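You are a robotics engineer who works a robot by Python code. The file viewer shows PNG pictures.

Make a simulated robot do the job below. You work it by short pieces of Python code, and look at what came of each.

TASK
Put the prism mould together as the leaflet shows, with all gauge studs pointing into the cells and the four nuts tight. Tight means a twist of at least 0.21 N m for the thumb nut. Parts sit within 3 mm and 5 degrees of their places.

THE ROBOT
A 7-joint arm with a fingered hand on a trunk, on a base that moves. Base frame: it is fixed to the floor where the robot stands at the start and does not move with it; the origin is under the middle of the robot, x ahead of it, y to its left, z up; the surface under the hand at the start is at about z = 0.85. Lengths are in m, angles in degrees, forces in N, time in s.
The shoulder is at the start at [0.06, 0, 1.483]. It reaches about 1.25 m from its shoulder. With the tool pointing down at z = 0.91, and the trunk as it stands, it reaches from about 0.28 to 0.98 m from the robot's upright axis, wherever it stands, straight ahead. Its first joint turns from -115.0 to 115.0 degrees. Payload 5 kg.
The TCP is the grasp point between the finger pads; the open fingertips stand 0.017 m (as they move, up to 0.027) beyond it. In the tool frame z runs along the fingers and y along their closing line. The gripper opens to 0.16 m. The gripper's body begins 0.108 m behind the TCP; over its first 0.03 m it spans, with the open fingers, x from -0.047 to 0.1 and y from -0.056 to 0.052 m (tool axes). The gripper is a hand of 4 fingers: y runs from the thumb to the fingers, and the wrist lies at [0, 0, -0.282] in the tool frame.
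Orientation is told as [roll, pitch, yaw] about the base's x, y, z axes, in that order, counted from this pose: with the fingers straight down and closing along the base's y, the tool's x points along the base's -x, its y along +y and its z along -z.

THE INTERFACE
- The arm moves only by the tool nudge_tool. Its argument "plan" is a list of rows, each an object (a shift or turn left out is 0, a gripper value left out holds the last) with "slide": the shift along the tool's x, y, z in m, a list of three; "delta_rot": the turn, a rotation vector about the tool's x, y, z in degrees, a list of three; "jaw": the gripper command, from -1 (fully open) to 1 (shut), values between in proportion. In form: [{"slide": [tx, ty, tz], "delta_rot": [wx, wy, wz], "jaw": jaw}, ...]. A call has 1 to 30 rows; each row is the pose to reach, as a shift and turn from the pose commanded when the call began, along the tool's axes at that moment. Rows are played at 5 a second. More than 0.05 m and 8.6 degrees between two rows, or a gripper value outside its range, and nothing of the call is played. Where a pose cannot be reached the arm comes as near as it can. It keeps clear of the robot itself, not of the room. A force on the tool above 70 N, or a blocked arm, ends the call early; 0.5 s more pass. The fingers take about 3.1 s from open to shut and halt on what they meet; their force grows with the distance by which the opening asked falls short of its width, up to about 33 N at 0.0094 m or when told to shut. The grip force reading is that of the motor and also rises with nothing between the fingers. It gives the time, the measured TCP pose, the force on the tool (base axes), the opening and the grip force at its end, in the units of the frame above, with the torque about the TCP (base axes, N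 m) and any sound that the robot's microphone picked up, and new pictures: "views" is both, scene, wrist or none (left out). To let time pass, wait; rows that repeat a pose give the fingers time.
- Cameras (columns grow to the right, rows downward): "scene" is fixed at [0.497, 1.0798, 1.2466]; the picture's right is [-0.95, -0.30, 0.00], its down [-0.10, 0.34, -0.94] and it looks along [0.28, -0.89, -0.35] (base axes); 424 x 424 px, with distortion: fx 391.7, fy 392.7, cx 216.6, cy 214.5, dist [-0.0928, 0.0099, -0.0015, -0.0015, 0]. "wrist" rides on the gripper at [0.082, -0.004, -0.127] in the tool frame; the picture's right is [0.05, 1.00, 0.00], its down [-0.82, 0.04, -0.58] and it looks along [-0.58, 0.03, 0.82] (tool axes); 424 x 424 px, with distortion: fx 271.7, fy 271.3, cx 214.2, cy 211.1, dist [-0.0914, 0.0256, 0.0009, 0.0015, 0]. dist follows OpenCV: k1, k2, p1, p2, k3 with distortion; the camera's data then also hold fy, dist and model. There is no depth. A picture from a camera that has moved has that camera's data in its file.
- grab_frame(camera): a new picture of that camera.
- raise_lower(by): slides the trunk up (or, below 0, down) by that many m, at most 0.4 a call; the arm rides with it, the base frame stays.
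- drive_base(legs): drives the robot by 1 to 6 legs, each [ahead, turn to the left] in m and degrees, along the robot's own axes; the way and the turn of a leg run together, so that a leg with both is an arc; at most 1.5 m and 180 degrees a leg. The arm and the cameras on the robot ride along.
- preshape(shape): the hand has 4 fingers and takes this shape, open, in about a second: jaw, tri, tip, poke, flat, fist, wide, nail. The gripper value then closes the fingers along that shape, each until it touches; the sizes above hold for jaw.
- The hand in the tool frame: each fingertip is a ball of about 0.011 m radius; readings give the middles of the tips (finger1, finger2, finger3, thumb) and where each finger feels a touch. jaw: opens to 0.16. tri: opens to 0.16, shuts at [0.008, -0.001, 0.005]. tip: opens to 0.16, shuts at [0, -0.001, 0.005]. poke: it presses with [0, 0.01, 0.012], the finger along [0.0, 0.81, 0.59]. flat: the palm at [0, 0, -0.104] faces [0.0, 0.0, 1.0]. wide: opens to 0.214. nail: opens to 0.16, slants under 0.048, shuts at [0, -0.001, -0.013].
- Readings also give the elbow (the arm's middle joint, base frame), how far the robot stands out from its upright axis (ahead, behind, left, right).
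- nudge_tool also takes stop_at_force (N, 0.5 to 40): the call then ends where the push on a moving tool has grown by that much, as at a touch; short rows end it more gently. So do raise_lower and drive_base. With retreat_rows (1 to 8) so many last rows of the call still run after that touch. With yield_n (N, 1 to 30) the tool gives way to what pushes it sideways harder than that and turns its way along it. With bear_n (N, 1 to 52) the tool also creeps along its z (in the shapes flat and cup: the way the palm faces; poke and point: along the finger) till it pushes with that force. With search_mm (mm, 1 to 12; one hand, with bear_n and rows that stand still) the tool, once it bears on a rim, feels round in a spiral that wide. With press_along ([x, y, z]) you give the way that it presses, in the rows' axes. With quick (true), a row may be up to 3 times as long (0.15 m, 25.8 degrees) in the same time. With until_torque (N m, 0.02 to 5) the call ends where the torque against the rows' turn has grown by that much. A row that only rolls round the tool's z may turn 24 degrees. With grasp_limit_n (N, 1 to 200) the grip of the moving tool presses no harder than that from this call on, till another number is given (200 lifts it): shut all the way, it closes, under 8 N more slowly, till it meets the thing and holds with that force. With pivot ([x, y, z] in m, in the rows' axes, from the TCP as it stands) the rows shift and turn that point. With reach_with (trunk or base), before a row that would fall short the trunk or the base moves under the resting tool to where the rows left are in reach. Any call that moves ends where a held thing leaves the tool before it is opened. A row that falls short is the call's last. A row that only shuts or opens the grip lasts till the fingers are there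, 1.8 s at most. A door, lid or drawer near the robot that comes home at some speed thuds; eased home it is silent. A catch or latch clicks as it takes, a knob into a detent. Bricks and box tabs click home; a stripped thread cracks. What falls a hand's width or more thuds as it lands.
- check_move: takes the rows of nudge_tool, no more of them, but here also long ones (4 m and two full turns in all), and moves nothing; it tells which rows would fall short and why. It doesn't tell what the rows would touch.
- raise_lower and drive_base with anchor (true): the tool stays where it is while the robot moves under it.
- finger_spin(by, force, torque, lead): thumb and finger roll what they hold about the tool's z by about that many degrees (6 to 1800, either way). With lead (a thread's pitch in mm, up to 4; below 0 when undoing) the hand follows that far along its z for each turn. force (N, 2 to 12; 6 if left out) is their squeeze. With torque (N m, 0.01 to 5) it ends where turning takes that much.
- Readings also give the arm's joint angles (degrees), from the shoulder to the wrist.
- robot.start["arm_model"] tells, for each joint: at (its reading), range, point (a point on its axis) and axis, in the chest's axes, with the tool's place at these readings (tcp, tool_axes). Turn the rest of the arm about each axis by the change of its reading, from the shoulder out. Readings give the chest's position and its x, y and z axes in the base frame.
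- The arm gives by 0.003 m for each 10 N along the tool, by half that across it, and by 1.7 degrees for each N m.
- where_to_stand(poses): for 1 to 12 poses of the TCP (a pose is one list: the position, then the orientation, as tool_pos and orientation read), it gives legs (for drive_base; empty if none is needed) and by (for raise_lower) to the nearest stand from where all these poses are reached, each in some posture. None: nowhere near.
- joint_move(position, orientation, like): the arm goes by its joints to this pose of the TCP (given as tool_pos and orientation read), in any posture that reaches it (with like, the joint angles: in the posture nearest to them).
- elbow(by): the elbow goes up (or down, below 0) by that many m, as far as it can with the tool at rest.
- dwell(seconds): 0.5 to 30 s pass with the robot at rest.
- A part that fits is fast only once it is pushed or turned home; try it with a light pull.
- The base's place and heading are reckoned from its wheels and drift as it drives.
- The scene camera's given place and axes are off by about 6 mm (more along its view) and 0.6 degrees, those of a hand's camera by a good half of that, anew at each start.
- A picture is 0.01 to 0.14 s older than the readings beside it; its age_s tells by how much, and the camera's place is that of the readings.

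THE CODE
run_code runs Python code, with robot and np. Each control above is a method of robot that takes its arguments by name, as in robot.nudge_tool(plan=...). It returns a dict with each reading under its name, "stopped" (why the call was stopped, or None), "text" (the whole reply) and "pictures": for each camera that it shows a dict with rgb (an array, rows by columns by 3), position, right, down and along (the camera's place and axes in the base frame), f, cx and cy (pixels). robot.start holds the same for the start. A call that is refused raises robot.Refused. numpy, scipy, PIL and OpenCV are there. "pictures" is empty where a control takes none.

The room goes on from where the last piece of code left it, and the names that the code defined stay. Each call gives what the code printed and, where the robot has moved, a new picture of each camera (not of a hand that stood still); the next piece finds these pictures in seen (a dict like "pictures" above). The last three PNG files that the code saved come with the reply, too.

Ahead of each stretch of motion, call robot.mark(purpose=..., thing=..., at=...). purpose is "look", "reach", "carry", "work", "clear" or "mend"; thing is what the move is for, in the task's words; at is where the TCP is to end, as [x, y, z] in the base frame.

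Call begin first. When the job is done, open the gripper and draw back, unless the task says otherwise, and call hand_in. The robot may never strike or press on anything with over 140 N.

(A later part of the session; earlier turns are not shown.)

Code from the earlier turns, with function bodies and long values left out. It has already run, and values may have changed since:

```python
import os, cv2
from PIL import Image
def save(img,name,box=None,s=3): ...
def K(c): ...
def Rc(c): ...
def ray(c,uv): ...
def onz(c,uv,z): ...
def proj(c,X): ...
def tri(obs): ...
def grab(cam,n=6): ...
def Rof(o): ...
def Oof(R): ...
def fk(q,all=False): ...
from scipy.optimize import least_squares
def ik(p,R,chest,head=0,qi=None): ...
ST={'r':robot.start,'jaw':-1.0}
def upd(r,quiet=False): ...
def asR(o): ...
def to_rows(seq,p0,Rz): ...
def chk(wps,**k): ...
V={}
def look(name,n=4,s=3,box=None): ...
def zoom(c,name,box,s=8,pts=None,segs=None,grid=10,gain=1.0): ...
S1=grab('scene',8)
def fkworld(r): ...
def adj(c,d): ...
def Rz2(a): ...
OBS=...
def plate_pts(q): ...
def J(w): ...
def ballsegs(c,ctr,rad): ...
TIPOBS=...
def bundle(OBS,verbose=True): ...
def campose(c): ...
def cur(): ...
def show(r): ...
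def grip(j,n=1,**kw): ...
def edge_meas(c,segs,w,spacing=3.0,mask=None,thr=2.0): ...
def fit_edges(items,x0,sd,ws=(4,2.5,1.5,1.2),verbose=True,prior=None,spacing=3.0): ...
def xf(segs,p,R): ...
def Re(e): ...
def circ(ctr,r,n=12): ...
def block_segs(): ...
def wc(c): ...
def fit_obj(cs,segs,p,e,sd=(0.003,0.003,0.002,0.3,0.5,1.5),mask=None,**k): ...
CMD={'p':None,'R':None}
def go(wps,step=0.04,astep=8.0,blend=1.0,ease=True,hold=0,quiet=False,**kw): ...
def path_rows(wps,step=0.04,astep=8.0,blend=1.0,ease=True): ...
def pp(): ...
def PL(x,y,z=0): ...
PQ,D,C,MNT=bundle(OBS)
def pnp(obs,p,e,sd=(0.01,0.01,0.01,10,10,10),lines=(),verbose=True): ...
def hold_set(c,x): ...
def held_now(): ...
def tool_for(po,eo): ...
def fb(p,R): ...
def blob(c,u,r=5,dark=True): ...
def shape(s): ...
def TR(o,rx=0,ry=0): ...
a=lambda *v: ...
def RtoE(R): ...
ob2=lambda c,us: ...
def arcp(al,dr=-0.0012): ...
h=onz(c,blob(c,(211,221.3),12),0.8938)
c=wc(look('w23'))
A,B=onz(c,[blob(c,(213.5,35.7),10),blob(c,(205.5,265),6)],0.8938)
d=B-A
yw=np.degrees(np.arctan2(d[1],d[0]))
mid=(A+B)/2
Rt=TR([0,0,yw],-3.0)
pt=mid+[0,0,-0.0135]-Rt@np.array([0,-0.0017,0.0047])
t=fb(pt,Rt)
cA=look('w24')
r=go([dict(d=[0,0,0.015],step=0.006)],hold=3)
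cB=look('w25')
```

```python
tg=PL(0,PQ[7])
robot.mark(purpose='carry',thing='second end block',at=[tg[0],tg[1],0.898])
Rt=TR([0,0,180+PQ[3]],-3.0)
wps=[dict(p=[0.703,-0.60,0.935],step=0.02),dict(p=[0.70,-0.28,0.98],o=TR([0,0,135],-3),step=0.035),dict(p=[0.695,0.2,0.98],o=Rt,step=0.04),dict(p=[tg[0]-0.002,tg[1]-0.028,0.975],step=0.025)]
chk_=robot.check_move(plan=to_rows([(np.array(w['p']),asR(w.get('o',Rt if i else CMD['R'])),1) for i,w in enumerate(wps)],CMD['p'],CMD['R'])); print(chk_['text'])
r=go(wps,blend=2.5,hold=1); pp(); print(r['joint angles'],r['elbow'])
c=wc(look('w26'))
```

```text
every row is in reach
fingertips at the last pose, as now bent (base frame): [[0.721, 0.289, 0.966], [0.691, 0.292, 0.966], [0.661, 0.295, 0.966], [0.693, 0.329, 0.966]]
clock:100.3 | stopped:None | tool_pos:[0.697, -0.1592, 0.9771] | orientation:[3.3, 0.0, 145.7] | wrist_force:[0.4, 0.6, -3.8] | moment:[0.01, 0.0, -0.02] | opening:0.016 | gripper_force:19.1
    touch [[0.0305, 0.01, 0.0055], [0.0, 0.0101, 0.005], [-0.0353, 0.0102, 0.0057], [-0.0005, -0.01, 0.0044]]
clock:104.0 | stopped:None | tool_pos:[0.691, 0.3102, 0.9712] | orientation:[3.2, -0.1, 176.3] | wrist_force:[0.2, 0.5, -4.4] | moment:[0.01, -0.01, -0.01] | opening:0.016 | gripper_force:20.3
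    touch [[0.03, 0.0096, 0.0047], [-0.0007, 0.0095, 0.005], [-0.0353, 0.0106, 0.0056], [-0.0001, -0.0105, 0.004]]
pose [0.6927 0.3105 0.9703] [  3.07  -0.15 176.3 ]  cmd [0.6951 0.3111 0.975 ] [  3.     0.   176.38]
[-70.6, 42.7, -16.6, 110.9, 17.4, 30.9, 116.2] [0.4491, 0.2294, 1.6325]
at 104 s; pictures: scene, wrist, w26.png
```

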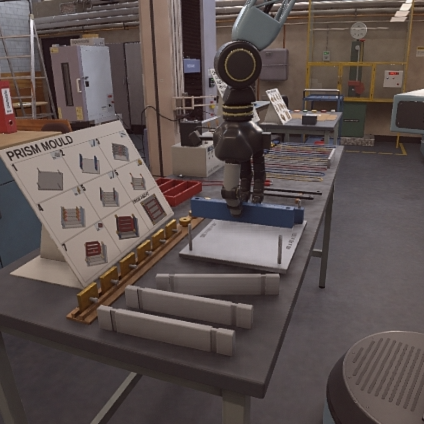

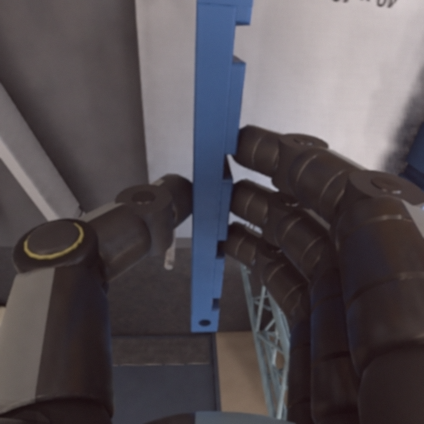

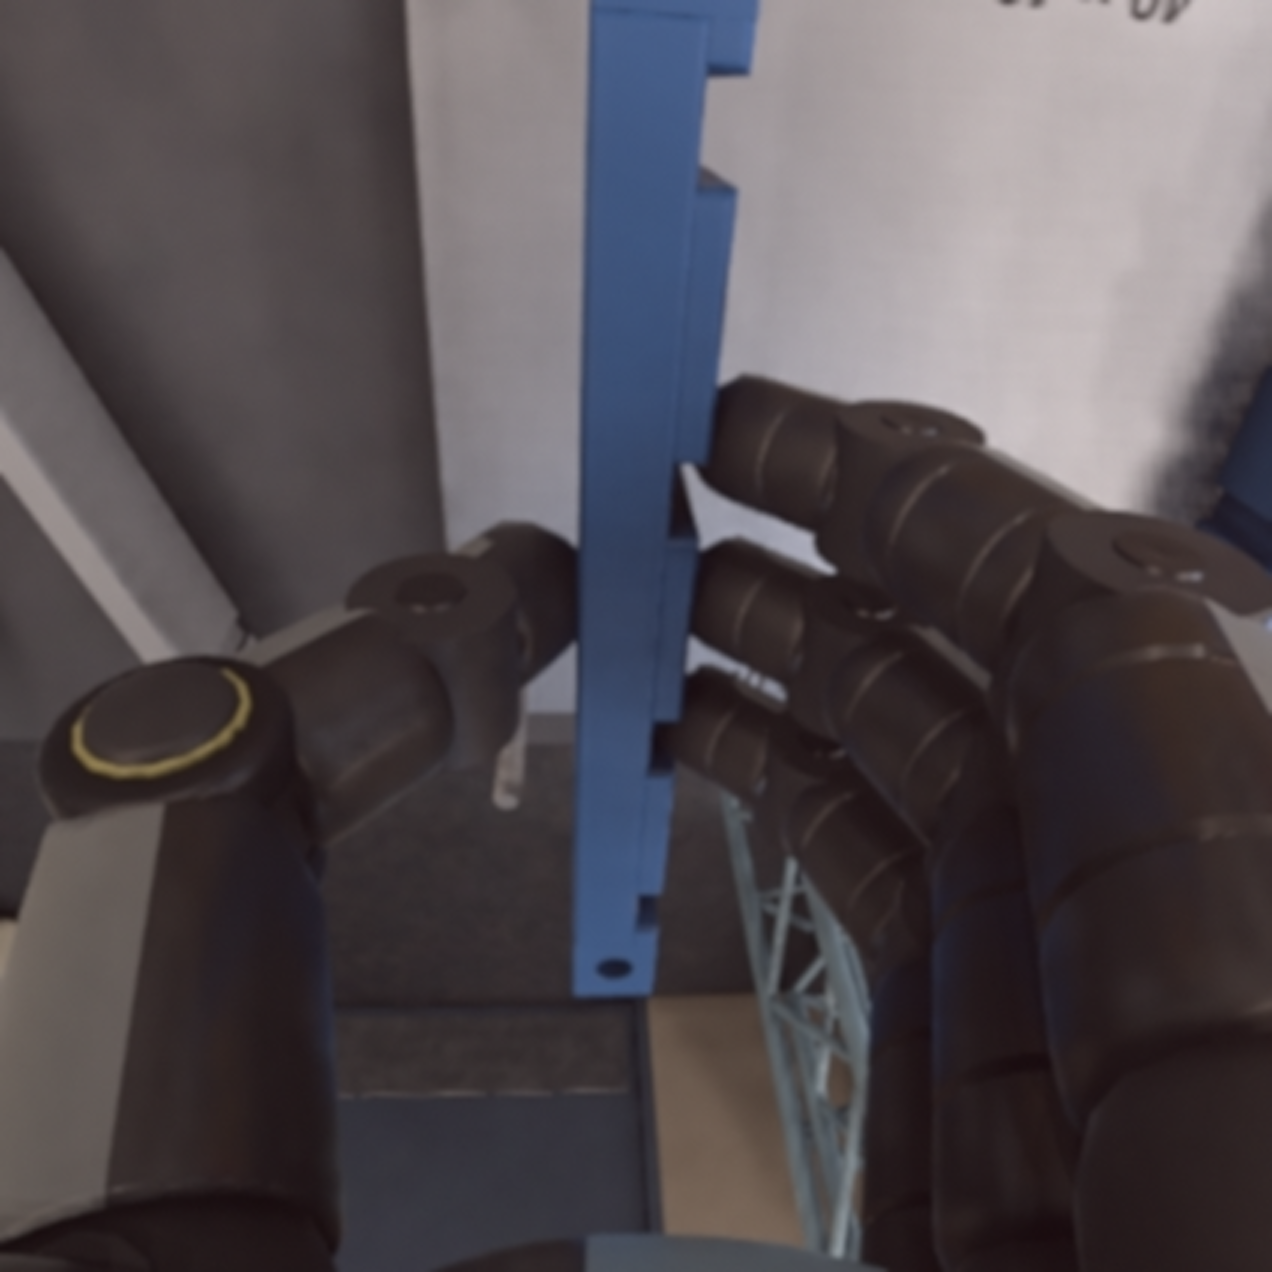

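```python
Pp=plate_pts(PQ)
psegs=[(Pp['cNP'],Pp['cFP']),(Pp['cNM'],Pp['cNP']),(Pp['bNP'],Pp['tNP'])]+circ(Pp['tNP'],0.004)
zoom(c,'a.png',(125,0,265,110),9,segs=psegs,gain=1.3)
zoom(c,'b.png',(135,140,245,280),9,segs=psegs,gain=1.4)
zoom(c,'c.png',(180,280,235,340),12,gain=1.4)
print(blob(c,(204.7,322.7),7))
```

```text
[204.5562 322.3144]
at 104 s; pictures: a.png, b.png, c.png
```

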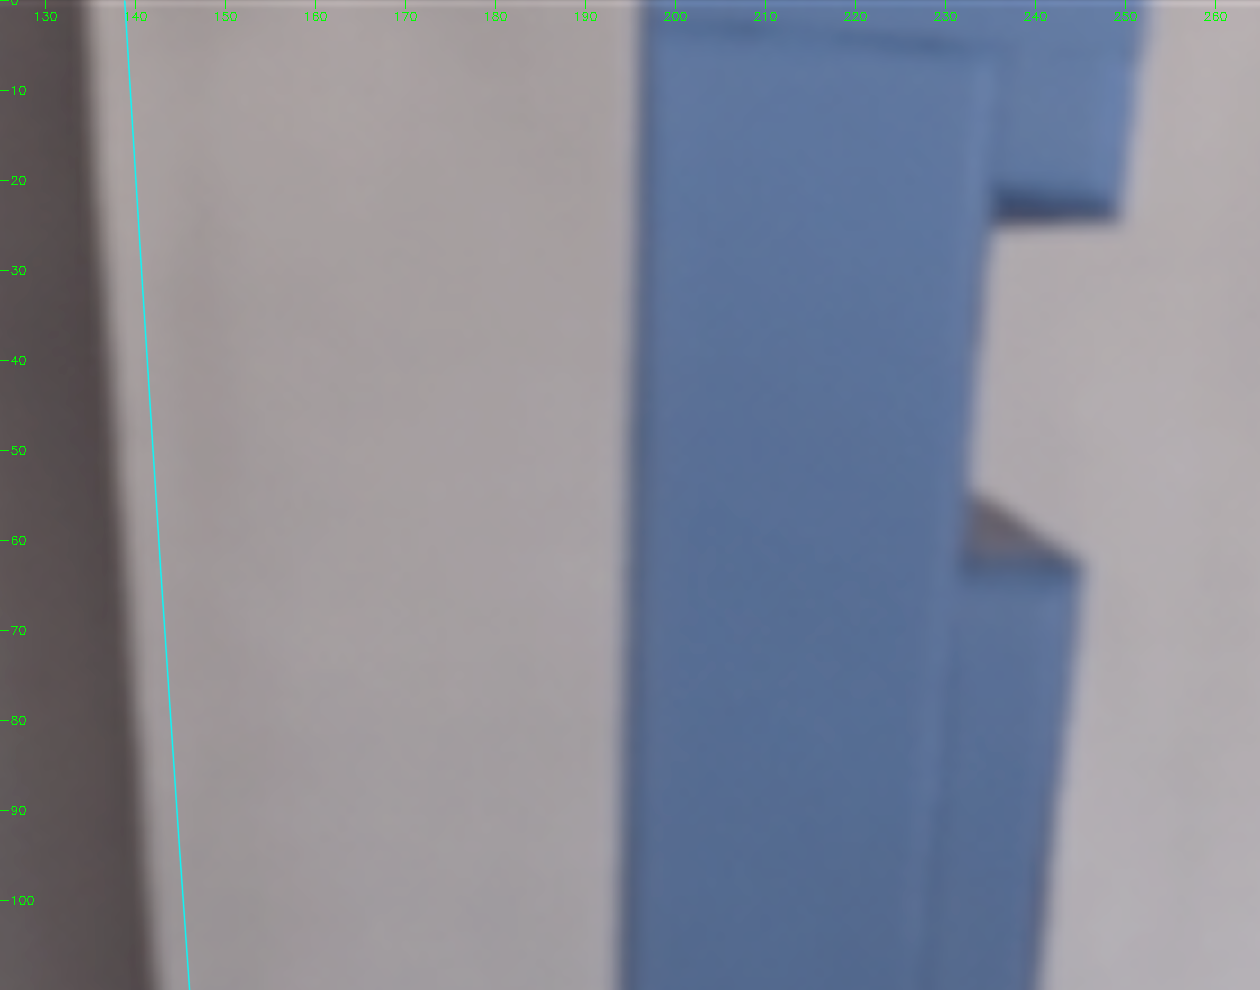

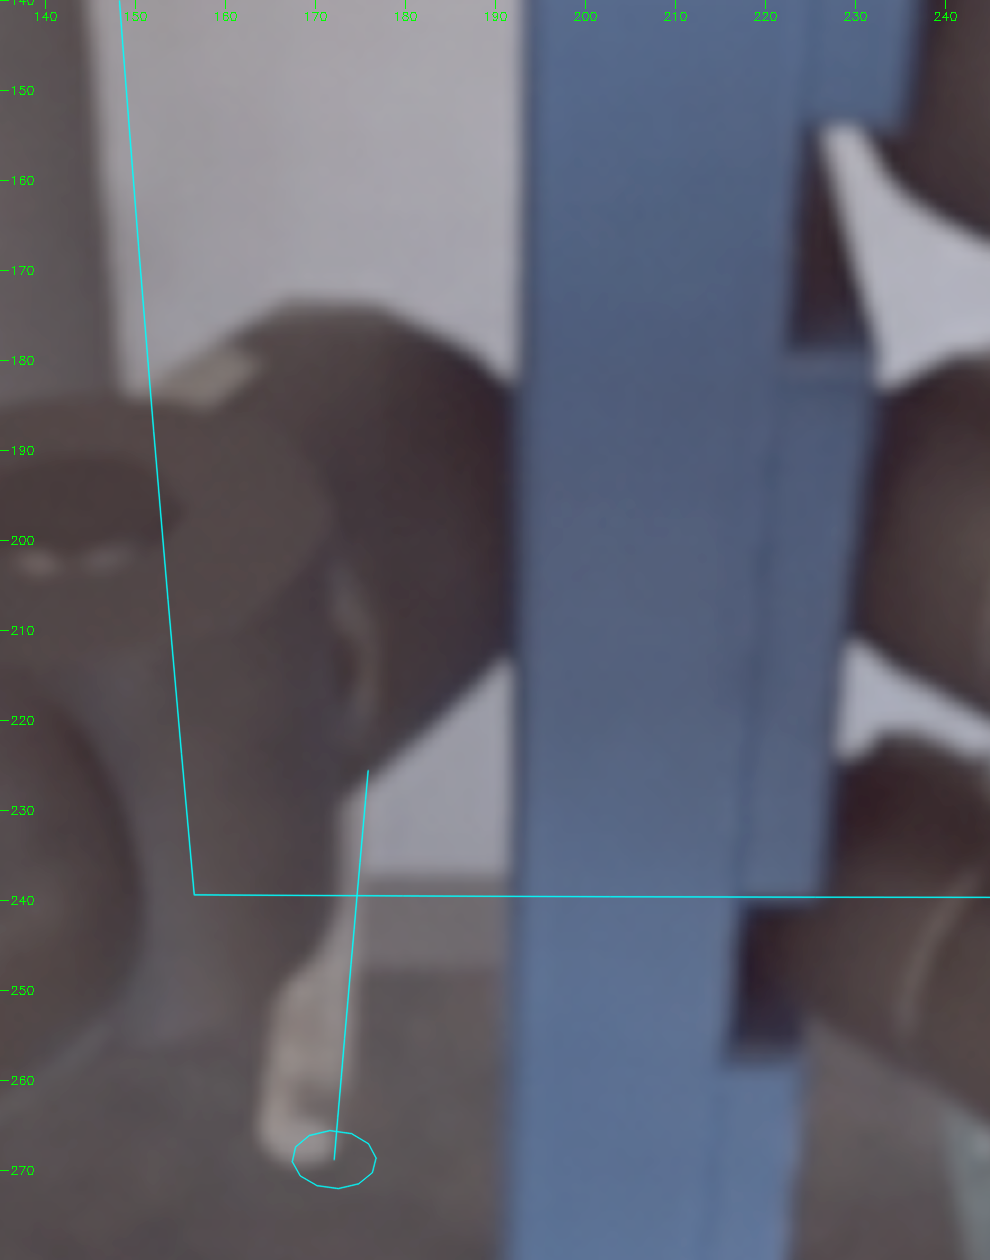

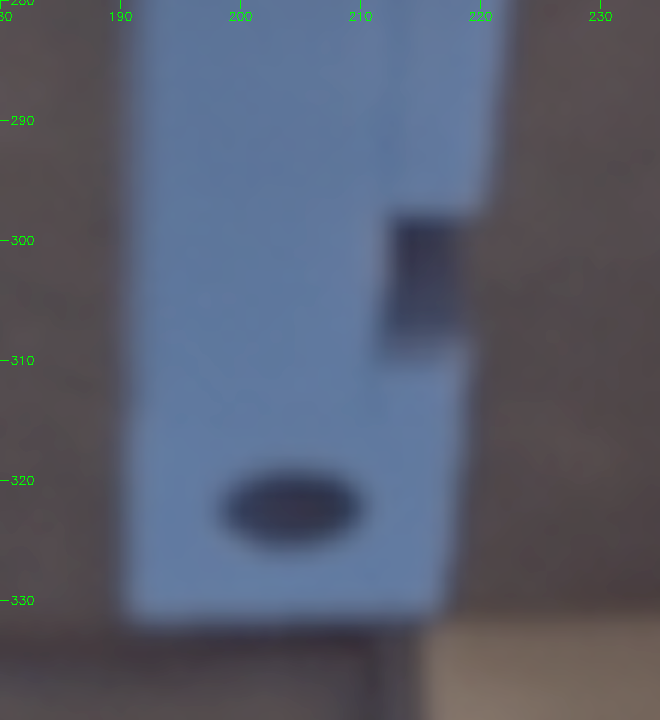

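```python
c7=wc(V['w7']); 
OBS['w7']=dict(cFM=(176.8,290.7),tFM=(200.8,344.3),n4=tuple(blob(c7,(123.3,340.3))),n3=tuple(blob(c7,(167.3,337.5))),n2=tuple(blob(c7,(228,338.3))),hopNP=(175,388))
OBS['w26']=dict(tNP=(168.3,266.3))
LINES={'w26':[('cNP','cFP',(135.2,10)),('cNP','cFP',(141.7,100)),('cNP','cFP',(147.6,175)),('cNM','cNP',(183,237.3))],
       'w5':[('cNM','cFM',(188.3,10)),('cNM','cFM',(186.7,100))],'w7':[('cNM','cFM',(175.5,10)),('cNM','cFM',(175.6,150))]}
def bundle(OBS,verbose=True,sp=0.0004,sr=0.0008):
    views=list(OBS); q0_=np.array([0.685,0.2,0.86,-3,0.12,0.14,0.1,0.12,0.065]); fixed=plate_pts(q0_)
    names=[n for n in sorted({n for v in OBS for n in OBS[v]}) if n not in fixed and sum(n in OBS[v] for v in OBS)>1]
    X0=[tri([(V[v],OBS[v][n]) for v in views if n in OBS[v]])[0] for n in names]
    x0=np.r_[q0_,np.zeros(6),np.zeros(6*len(views)),np.ravel(X0)]
    def unpack(x):
        D=plate_pts(x[:9]); m=x[9:15]; dv=x[15:15+6*len(views)].reshape(-1,6)
        D.update(dict(zip(names,x[15+6*len(views):].reshape(-1,3))))
        C={v:adj(V[v],dv[i]+(0 if v=='S' else m)) for i,v in enumerate(views)}
        return D,C,m,dv
    def lres(C,D,v):
        o=[]
        for A,B,u in LINES.get(v,[]):
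            n=np.cross(D[A]-C[v]['position'],D[B]-C[v]['position']); o.append(n@ray(C[v],u)[0]/np.linalg.norm(n)*C[v]['f'])
        return np.array(o)
    def f(x):
        D,C,m,dv=unpack(x); res=[m[:3]/0.003,m[3:]/0.006]
        for X,u,v in TIPOBS: res.append((proj(adj(V[v],m),V[v]['tcp']+V[v]['R']@X)-u)/2.5)
        for i,v in enumerate(views):
            ns=[n for n in OBS[v] if n in D]
            if ns: res.append(((proj(C[v],[D[n] for n in ns])-np.array([OBS[v][n] for n in ns]))/0.35).ravel())
            res.append(lres(C,D,v)/0.35)
            res+= [dv[i,:3]/0.01,dv[i,3:]/0.015] if v=='S' else [dv[i,:3]/sp,dv[i,3:]/sr]
        return np.concatenate(res)
    s=least_squares(f,x0,x_scale='jac',loss='soft_l1',f_scale=2); D,C,m,dv=unpack(s.x)
    sd=np.sqrt(np.diag(np.linalg.inv(s.jac.T@s.jac)))
    if verbose:
        print('plate',s.x[:9],'\n  sd',sd[:9]); print('mount',m,'\n  sd',sd[9:15])
        for i,v in enumerate(views):
            ns=[n for n in OBS[v] if n in D]; e=(proj(C[v],[D[n] for n in ns])-np.array([OBS[v][n] for n in ns])).reshape(-1,2) if ns else np.zeros((1,2))
            print(v,dv[i],'rms',np.sqrt((e**2).mean()).round(2),[(n,x.round(1).tolist()) for n,x in zip(ns,e) if np.abs(x).max()>0.7],lres(C,D,v).round(1))
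    return s.x[:9],D,C,m
PQ,D,C,MNT=bundle(OBS)
c=C['w26']
ob=[(c,(-84.8,10,-0.7),(249.6,24.5)),(c,(-71.3,10,-0.7),(245.6,62.5)),(c,(-32.7,10,-0.2),(235.2,154)),(c,(-19.3,10,-0.7),(232.7,178.7)),(c,(19.3,10,-0.2),(226.7,240.3)),(c,(71.3,10,-0.2),(220.2,297.8)),(c,(100.5,0,0),(204.6,322.4)),(c,(112,-10,0),(190.3,332.2)),(c,(112,10,0),(217.3,331.6))]
ln=[(c,(-19.3,10,0),(-19.3,10,-40),(226.3,155)),(c,(-71.3,10,0),(-71.3,10,-40),(234,55.3))]+[(c,(-100,-10,-0.7),(100,-10,-0.7),u) for u in [(196,10),(193.7,100),(193,150),(191.7,230)]]
p,R=campose(V['w26']); xb=pnp(ob,p+[0,0,0.009],[0,0,176.4],lines=ln)
```

```text
plate [ 0.6913  0.2222  0.8661 -3.7458  0.12    0.1403  0.1004  0.1186  0.062 ] 
  sd [0.0004 0.0003 0.0021 0.117  0.0003 0.0003 0.0003 0.0003 0.0003]
mount [0.0008 0.0016 0.0021 0.011  0.0072 0.0031] 
  sd [0.0005 0.0012 0.0018 0.0017 0.0016 0.0018]
w1 [ 0.0002  0.     -0.0001 -0.0004  0.0004 -0.0001] rms 0.2 [] []
w2 [ 0.      0.0001 -0.0002  0.0004 -0.     -0.0004] rms 0.2 [] []
S [-0.0109 -0.0068  0.0074 -0.0031  0.0044  0.0189] rms 0.3 [('tFM', [-0.5, 1.2])] []
w3 [-0.0003  0.0005  0.0004 -0.0006 -0.0003  0.0003] rms 0.16 [] []
w4 [-0.0002  0.0001 -0.0003 -0.0004 -0.0002  0.0001] rms 0.13 [] []
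w5 [-0.     -0.0005  0.0001  0.0006 -0.0002  0.0004] rms 0.15 [] [0.  0.2]
w7 [ 0.0003 -0.0003  0.0002  0.0006  0.0005 -0.0002] rms 0.31 [('hopNP', [1.0, -0.1])] [ 0.3 -0.3]
w26 [ 0.0001  0.      0.     -0.      0.0001 -0.0001] rms 0.09 [] [ 0.   0.1 -0.1  0.1]
pnp [  0.6907   0.3109   0.9791  -0.2861  -0.5421 176.0787] 
  sd [0.0001 0.0001 0.0003 0.4864 0.1649 0.062 ] 
  res [-0.2, -0.7, -0.2, 0.4, 0.7, -0.0, 0.4, 0.4, -0.0, -0.5, 0.1, 0.1, -0.4, 0.7, 0.4, -0.3, -0.7, -0.3, -0.3, 0.6, -0.1, 0.1, -0.2, -0.1]
at 104 s; pictures: none, as the robot has not moved
```

```python
print('w7 check',proj(C['w7'],PL(PQ[6],-PQ[7],0.04)))
xb2=xb.copy(); xb2[4]=-0.1; xb2[3]=-0.1
hold_set(V['w26'],xb2); print(ST['held'][0])
r=go(fb(*tool_for(PL(0,PQ[7],0.062+0.040+0.005),[0,0,180+PQ[3]])),step=0.012,hold=2)
pp(); po,eo=held_now(); print(po,eo,PL(0,PQ[7],0.107))
SC=dict(C['S']); SC['rgb']=grab('scene',10)['rgb']; Pp=plate_pts(PQ)
back=[(a(-112,-10,0),a(112,-10,0)),(a(-112,-10,-40),a(112,-10,-40)),(a(-112,-10,0),a(-112,-10,-40)),(a(112,-10,0),a(112,-10,-40)),(a(112,10,0),a(112,10,-40))]+circ(a(100.5,0,0),0.0047)+circ(a(-100.5,0,0),0.0047)
zoom(SC,'s.png',(175,190,300,275),10,segs=list(xf(back,po,Re(eo)))+[(Pp['bFP'],Pp['tFP']),(Pp['bNP'],Pp['tNP'])],gain=1.2)
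zoom(SC,'s2.png',(175,190,300,275),10,gain=1.2)
```

```text
w7 check [200.9696 317.009 ]
[-0.0021  0.0003 -0.0087]
clock:105.2 | stopped:None | tool_pos:[0.7007, 0.3403, 0.9652] | orientation:[3.2, -0.1, 176.8] | wrist_force:[0.3, 0.0, -4.1] | moment:[0.0, 0.0, -0.02] | opening:0.016 | gripper_force:19.6
    mean force [0.17, 0.39, -4.43]
    touch [[0.03, 0.0099, 0.0052], [0.0005, 0.01, 0.0053], [-0.0348, 0.0095, 0.0056], [-0.0001, -0.0103, 0.0035]]
pose [0.7007 0.3405 0.9652] [  3.26  -0.17 176.71]  cmd [0.7034 0.3408 0.969 ] [  3.1    0.1  176.55]
[0.6987 0.3409 0.9739] [  0.0876  -0.1201 176.495 ] [0.699  0.3405 0.9731]
at 105 s; pictures: scene, wrist, s.png, s2.png
```

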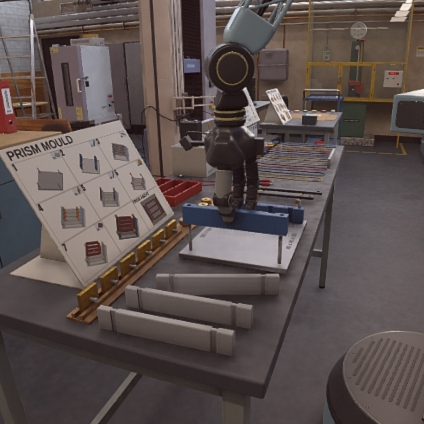

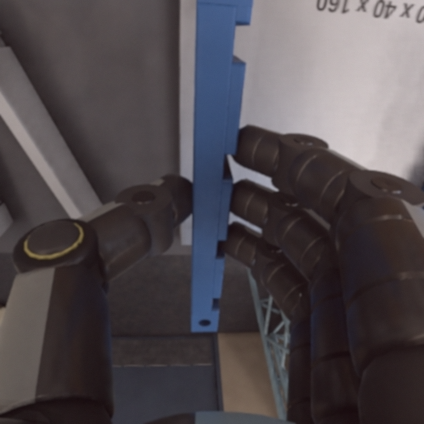

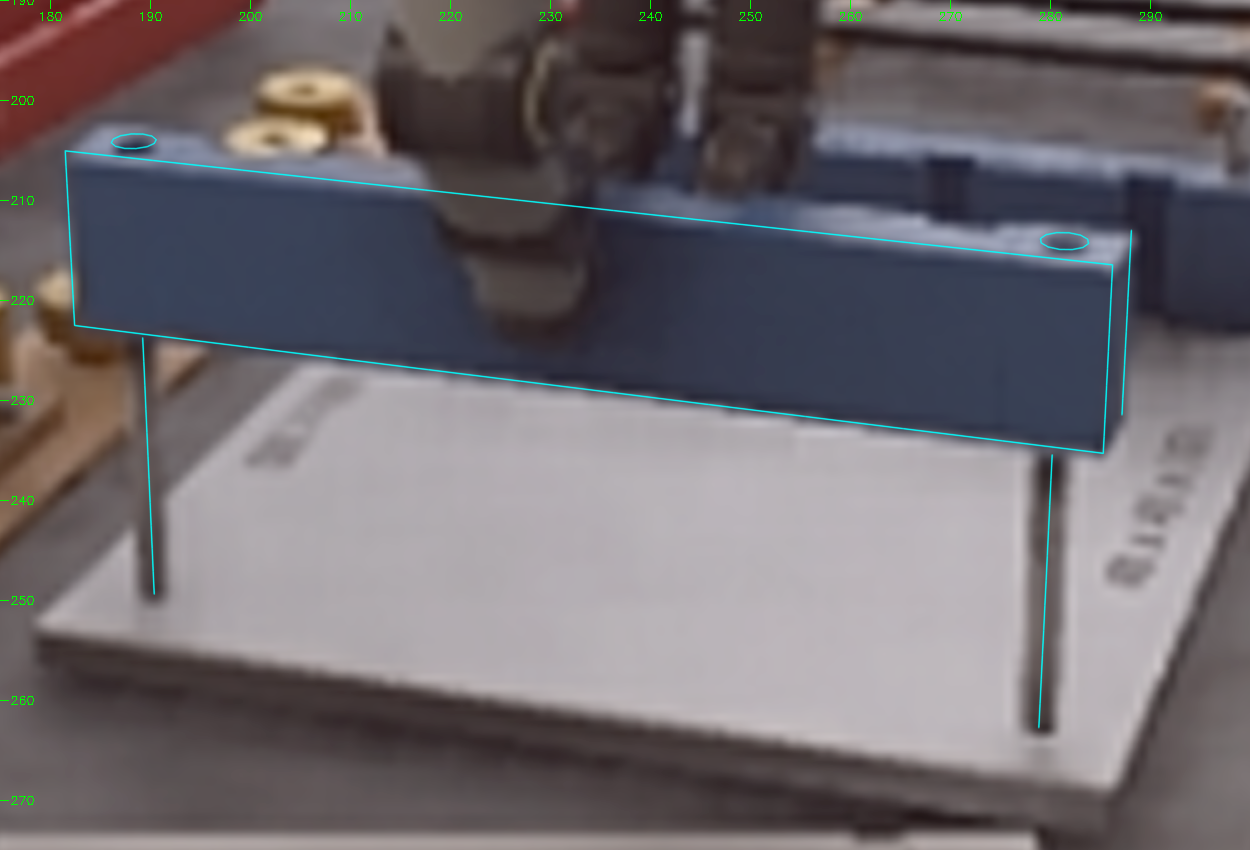

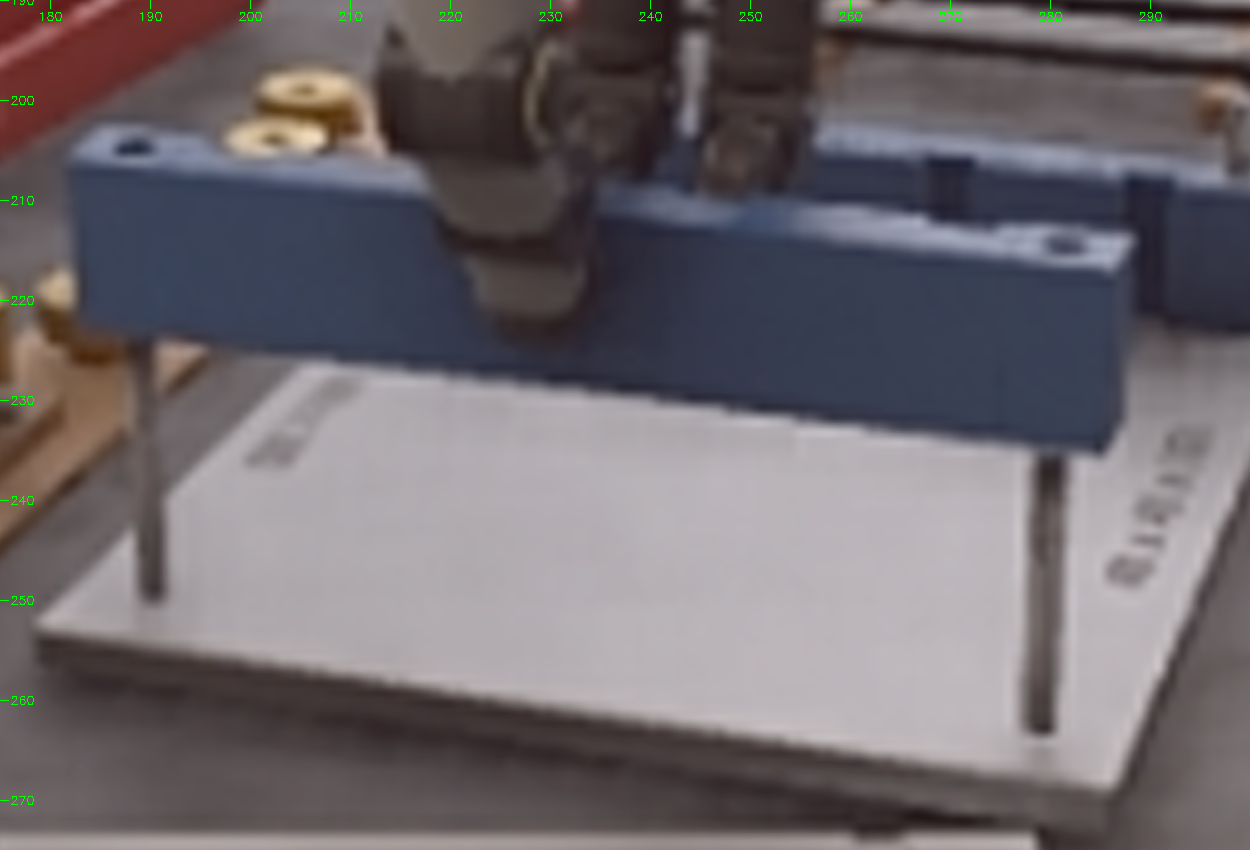

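```python
r=go([dict(d=[0.0002,-0.0003,-0.003],o=Rz2(-0.2)@CMD['R'],step=0.002),dict(d=[0,0,-0.008],step=0.003),dict(d=[0,0,-0.052],step=0.005),dict(d=[0,0,-0.009],step=0.003)],stop_at_force=7)
pp(); print(held_now(),PL(0,PQ[7],0.04))
```

```text
clock:109.6 | stopped:stopped in row 19: the force on the tool changed by as much as was asked; the commanded pose now lies on the row's line, as far along as the tool got | tool_pos:[0.7019, 0.3399, 0.8986] | orientation:[3.3, -0.1, 176.7] | wrist_force:[-0.3, 0.5, -0.8] | moment:[0.0, 0.0, -0.02] | opening:0.0164 | gripper_force:19.9
    touch [[0.0298, 0.0104, 0.0041], [-0.0006, 0.0103, 0.0048], [-0.0347, 0.0099, 0.006], [0.0007, -0.0105, 0.0044]]
    stopped in row 19 the force on the tool changed by as much as was asked; the commanded pose now lies on the row's line, as far along as the tool got
pose [0.7007 0.3417 0.8976] [  3.24  -0.19 176.67]  cmd [0.7007 0.3417 0.8976] [  3.24  -0.19 176.67]
(array([0.6986, 0.3421, 0.9064]), array([  0.0637,  -0.1388, 176.4541])) [0.699  0.3405 0.9061]
at 110 s; pictures: scene, wrist
```

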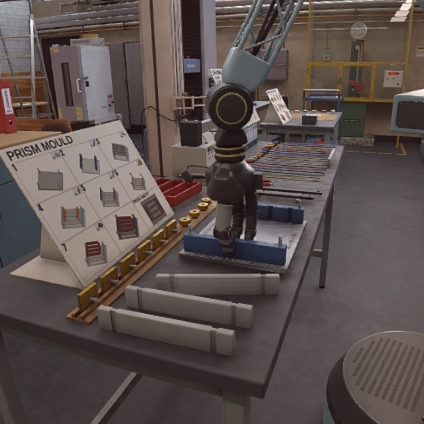

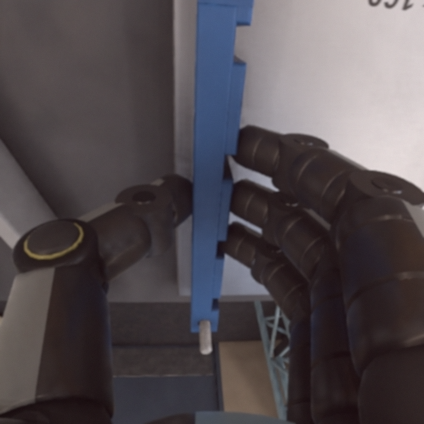

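```python
c27=look('w27')
def intool(c,u,x):
    p,R=campose(c); cc=wc(c); o=R.T@(cc['position']-p); d=R.T@ray(cc,u)[0]; return ((o+d*(x-o[0])/d[0])*1000).round(1)
for n,u,x in [('f1 DIP',(302,142),.041),('f1 DIP rim out',(328,146),.041),('f1 PIP',(385,184),.041),('f2 DIP',(288,203),.011),('th IP',(143.5,197),.012),('th IP rim out',(116,199),.012),('th MP',(52,238),.014),('th MP rim out',(13,257),.014),('f1 tip back',(247,125),.03),('th tip back',(167,173.5),0),('th back',(150,185),0),('th back2',(85,220),0)]:
    print(n,intool(V['w26'],u,x))
SC=dict(C['S']); SC['rgb']=S1['rgb']
zoom(SC,'s.png',(90,265,290,365),6,gain=1.2)
```

```text
f1 DIP [ 41.   37.1 -15.6]
f1 DIP rim out [ 41.   47.6 -18.5]
f1 PIP [ 41.   55.3 -50.7]
f2 DIP [ 11.   36.7 -17.4]
th IP [ 12.  -31.9 -19. ]
th IP rim out [ 12.  -44.  -21.6]
th MP [ 14.  -58.5 -52.6]
th MP rim out [ 14.  -67.1 -63.1]
f1 tip back [30.  20.9 41.5]
th tip back [  0.  -28.   29.4]
th back [  0.  -35.9  13.7]
th back2 [  0.  -60.7 -22.7]
at 110 s; pictures: w27.png, s.png
```

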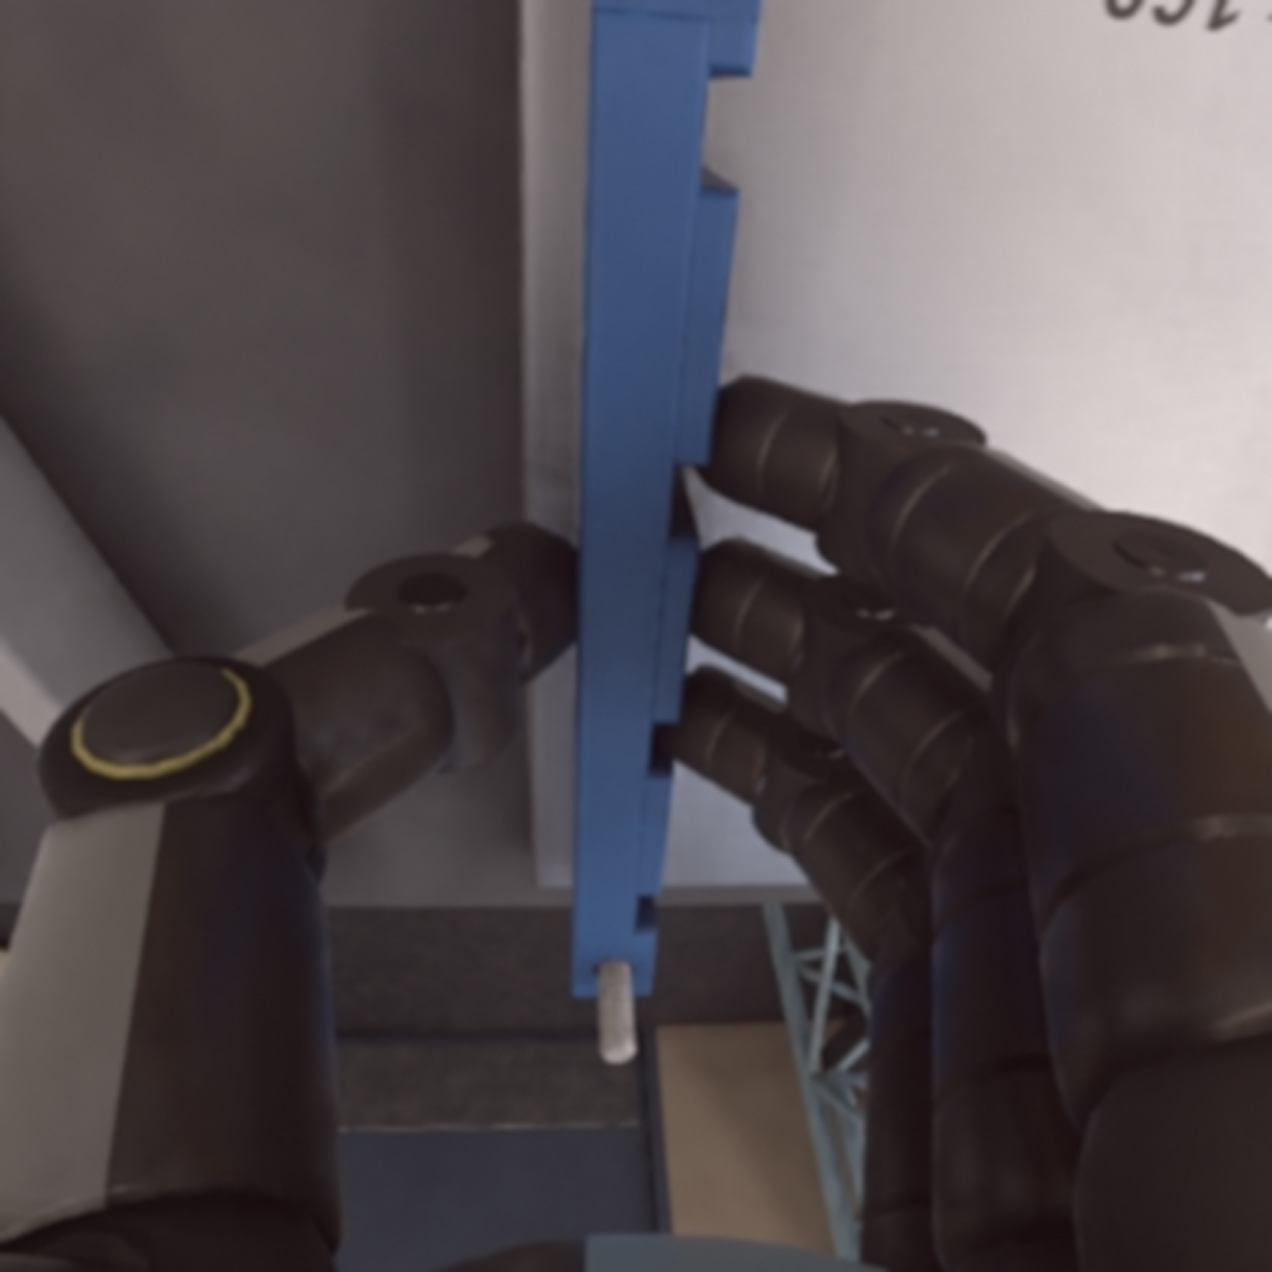

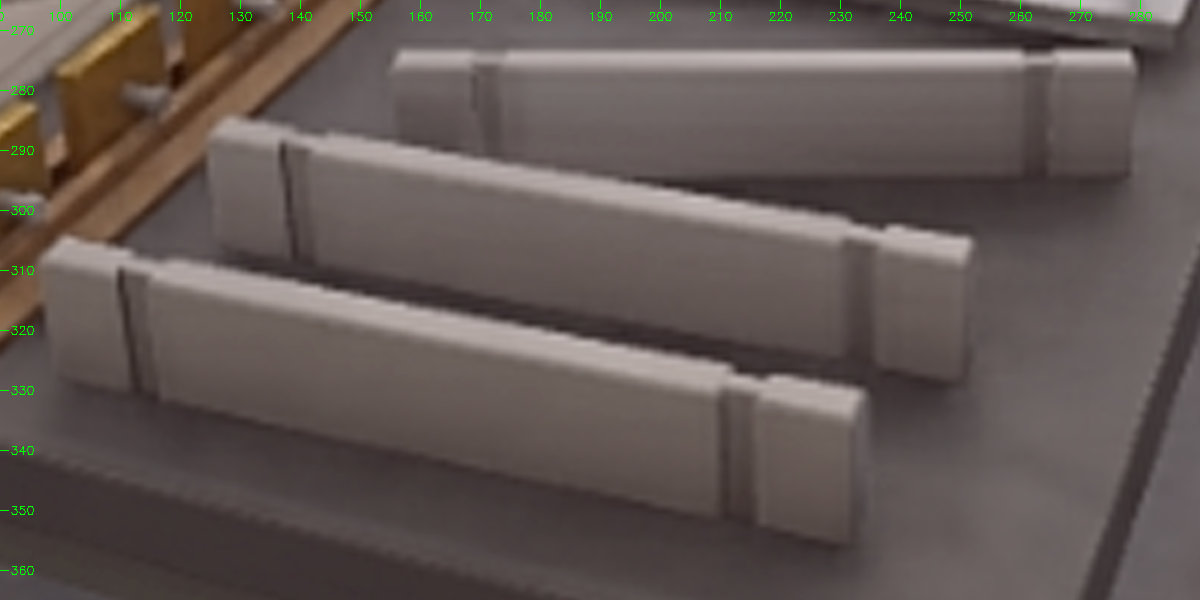

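```python
ZT=PQ[2]-0.0138; print('table',ZT)
WL={}
for n,us in dict(A=[(155.8,275),(278.7,275)],B=[(126.3,286.1),(251.2,305.9)],C=[(98.3,306.2),(232.7,331.3)]).items():
    G=onz(SC,us,ZT+0.04); d=G[0]-G[1]; WL[n]=(G.mean(0),np.degrees(np.arctan2(d[1],d[0]))); print(n,G,WL[n],np.linalg.norm(d))
robot.mark(purpose='clear',thing='second end block',at=[0.70,0.342,0.95])
grip(J(0.034))
m,yw=WL['A']
robot.mark(purpose='reach',thing='first wall',at=[m[0],m[1],0.888])
Rt=TR([0,0,yw+180],-3)
r=go([dict(d=[0,0,0.05],step=0.025,jaw=J(0.04)),dict(p=m+Rz2(yw)@[0.035,0,0]+[0,0,0.085],o=Rt,jaw=J(0.045),step=0.035)],blend=2,hold=1); pp(); print(r['joint angles'])
c=wc(look('w28'))
```

```text
table 0.8522988913338629
A [[0.8041 0.5023 0.8923]
 [0.5861 0.4441 0.8923]] (array([0.6951, 0.4732, 0.8923]), np.float64(14.95781921821912)) 0.22558992539255743
B [[0.8378 0.5524 0.8923]
 [0.6141 0.5535 0.8923]] (array([0.7259, 0.553 , 0.8923]), np.float64(-0.282238381521222)) 0.22367689128892082
C [[0.8514 0.6211 0.8923]
 [0.6264 0.6237 0.8923]] (array([0.7389, 0.6224, 0.8923]), np.float64(-0.6522894205619595)) 0.22493313434262463
clock:110.9 | stopped:None | tool_pos:[0.7019, 0.3394, 0.8983] | orientation:[3.2, -0.1, 176.9] | wrist_force:[-0.5, 0.8, 0.6] | moment:[0.0, 0.01, -0.02] | opening:0.0343 | gripper_force:0.0
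    mean force [0.21, 0.1, 0.12]
clock:113.3 | stopped:None | tool_pos:[0.7291, 0.4794, 0.977] | orientation:[3.2, 0.5, -165.3] | wrist_force:[0.3, -0.2, 0.7] | moment:[0.0, -0.04, 0.02] | opening:0.0444 | gripper_force:0.1
pose [0.7282 0.48   0.9761] [   3.28    0.44 -165.32]  cmd [0.7289 0.4822 0.9773] [   3.      0.   -165.04]
[-76.3, 51.6, -14.6, 88.3, 12.3, 43.0, 112.6]
at 113 s; pictures: scene, wrist, w28.png
```

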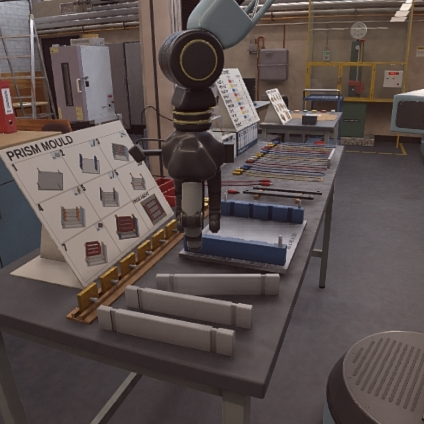

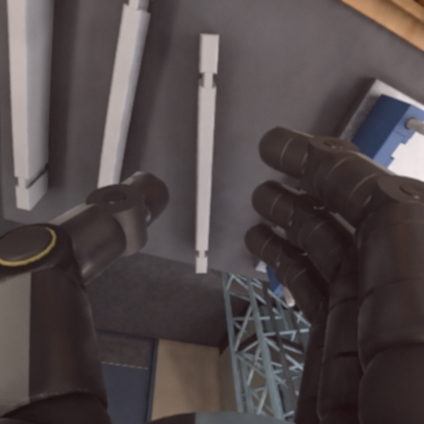

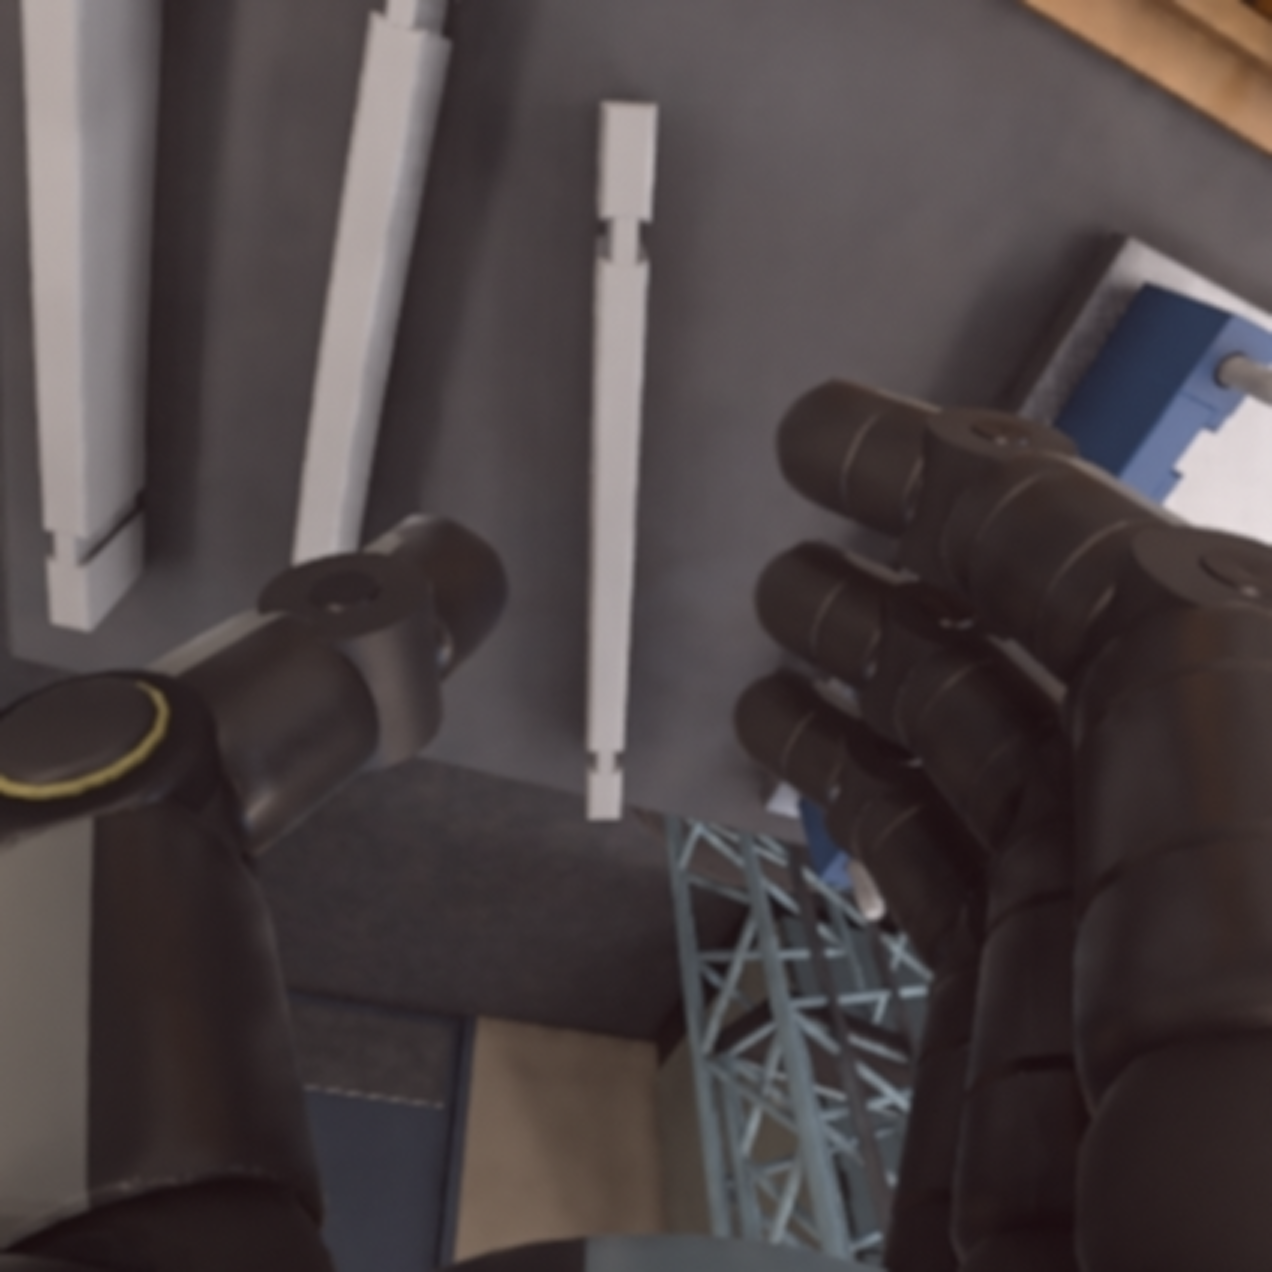

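```python
zoom(c,'a.png',(185,25,235,100),14); zoom(c,'b.png',(180,235,225,285),16)
def wall_segs(L=112.7,T=6,g0=79.6,g1=88.6,gd=3):
    S=[(a(-L,-T+1.5,0),a(-L,T-1.5,0)),(a(L,-T+1.5,0),a(L,T-1.5,0))]
    for s in (-1,1):
        S+=[(a(-g0+1.5,s*T,0),a(g0-1.5,s*T,0))]
        for e in (-1,1):
            S+=[(a(e*(g1+1.5),s*T,0),a(e*(L-1.5),s*T,0)),(a(e*(g0+1.5),s*(T-gd),0),a(e*(g1-1.5),s*(T-gd),0)),(a(e*g0,s*(T-gd+1.2),0),a(e*g0,s*(T-1),0)),(a(e*g1,s*(T-gd+1.2),0),a(e*g1,s*(T-1),0))]
    return np.array(S)
G=onz(c,[(209.6,33.8),(201.3,272.6)],ZT+0.04); d=G[0]-G[1]; yw=np.degrees(np.arctan2(d[1],d[0])); print(G.mean(0),yw,np.linalg.norm(d))
x=fit_edges([(lambda x:c,lambda x:xf(wall_segs(*x[3:]),np.r_[x[:2],ZT+0.04],Rz2(x[2])),None)],np.r_[G.mean(0)[:2],yw,112.7,6,79.6,88.6,3],[.002,.002,1,2,1,2,2,1],spacing=2,ws=(2.5,1.5,1.2))
zoom(c,'c.png',(180,25,240,285),5,segs=xf(wall_segs(*x[3:]),np.r_[x[:2],ZT+0.04],Rz2(x[2])))
```

```text
[0.6951 0.4709 0.8923] 14.903658686972532 0.22596483884875912
fit [  0.695    0.4713  14.81   112.935    6.1613  79.3295  88.4912   3.0015] 
  sd [0.0001 0.     0.0195 0.1082 0.0228 0.1977 0.1546 0.0994] n 238 mad px 0.13
at 113 s; pictures: a.png, b.png, c.png
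```

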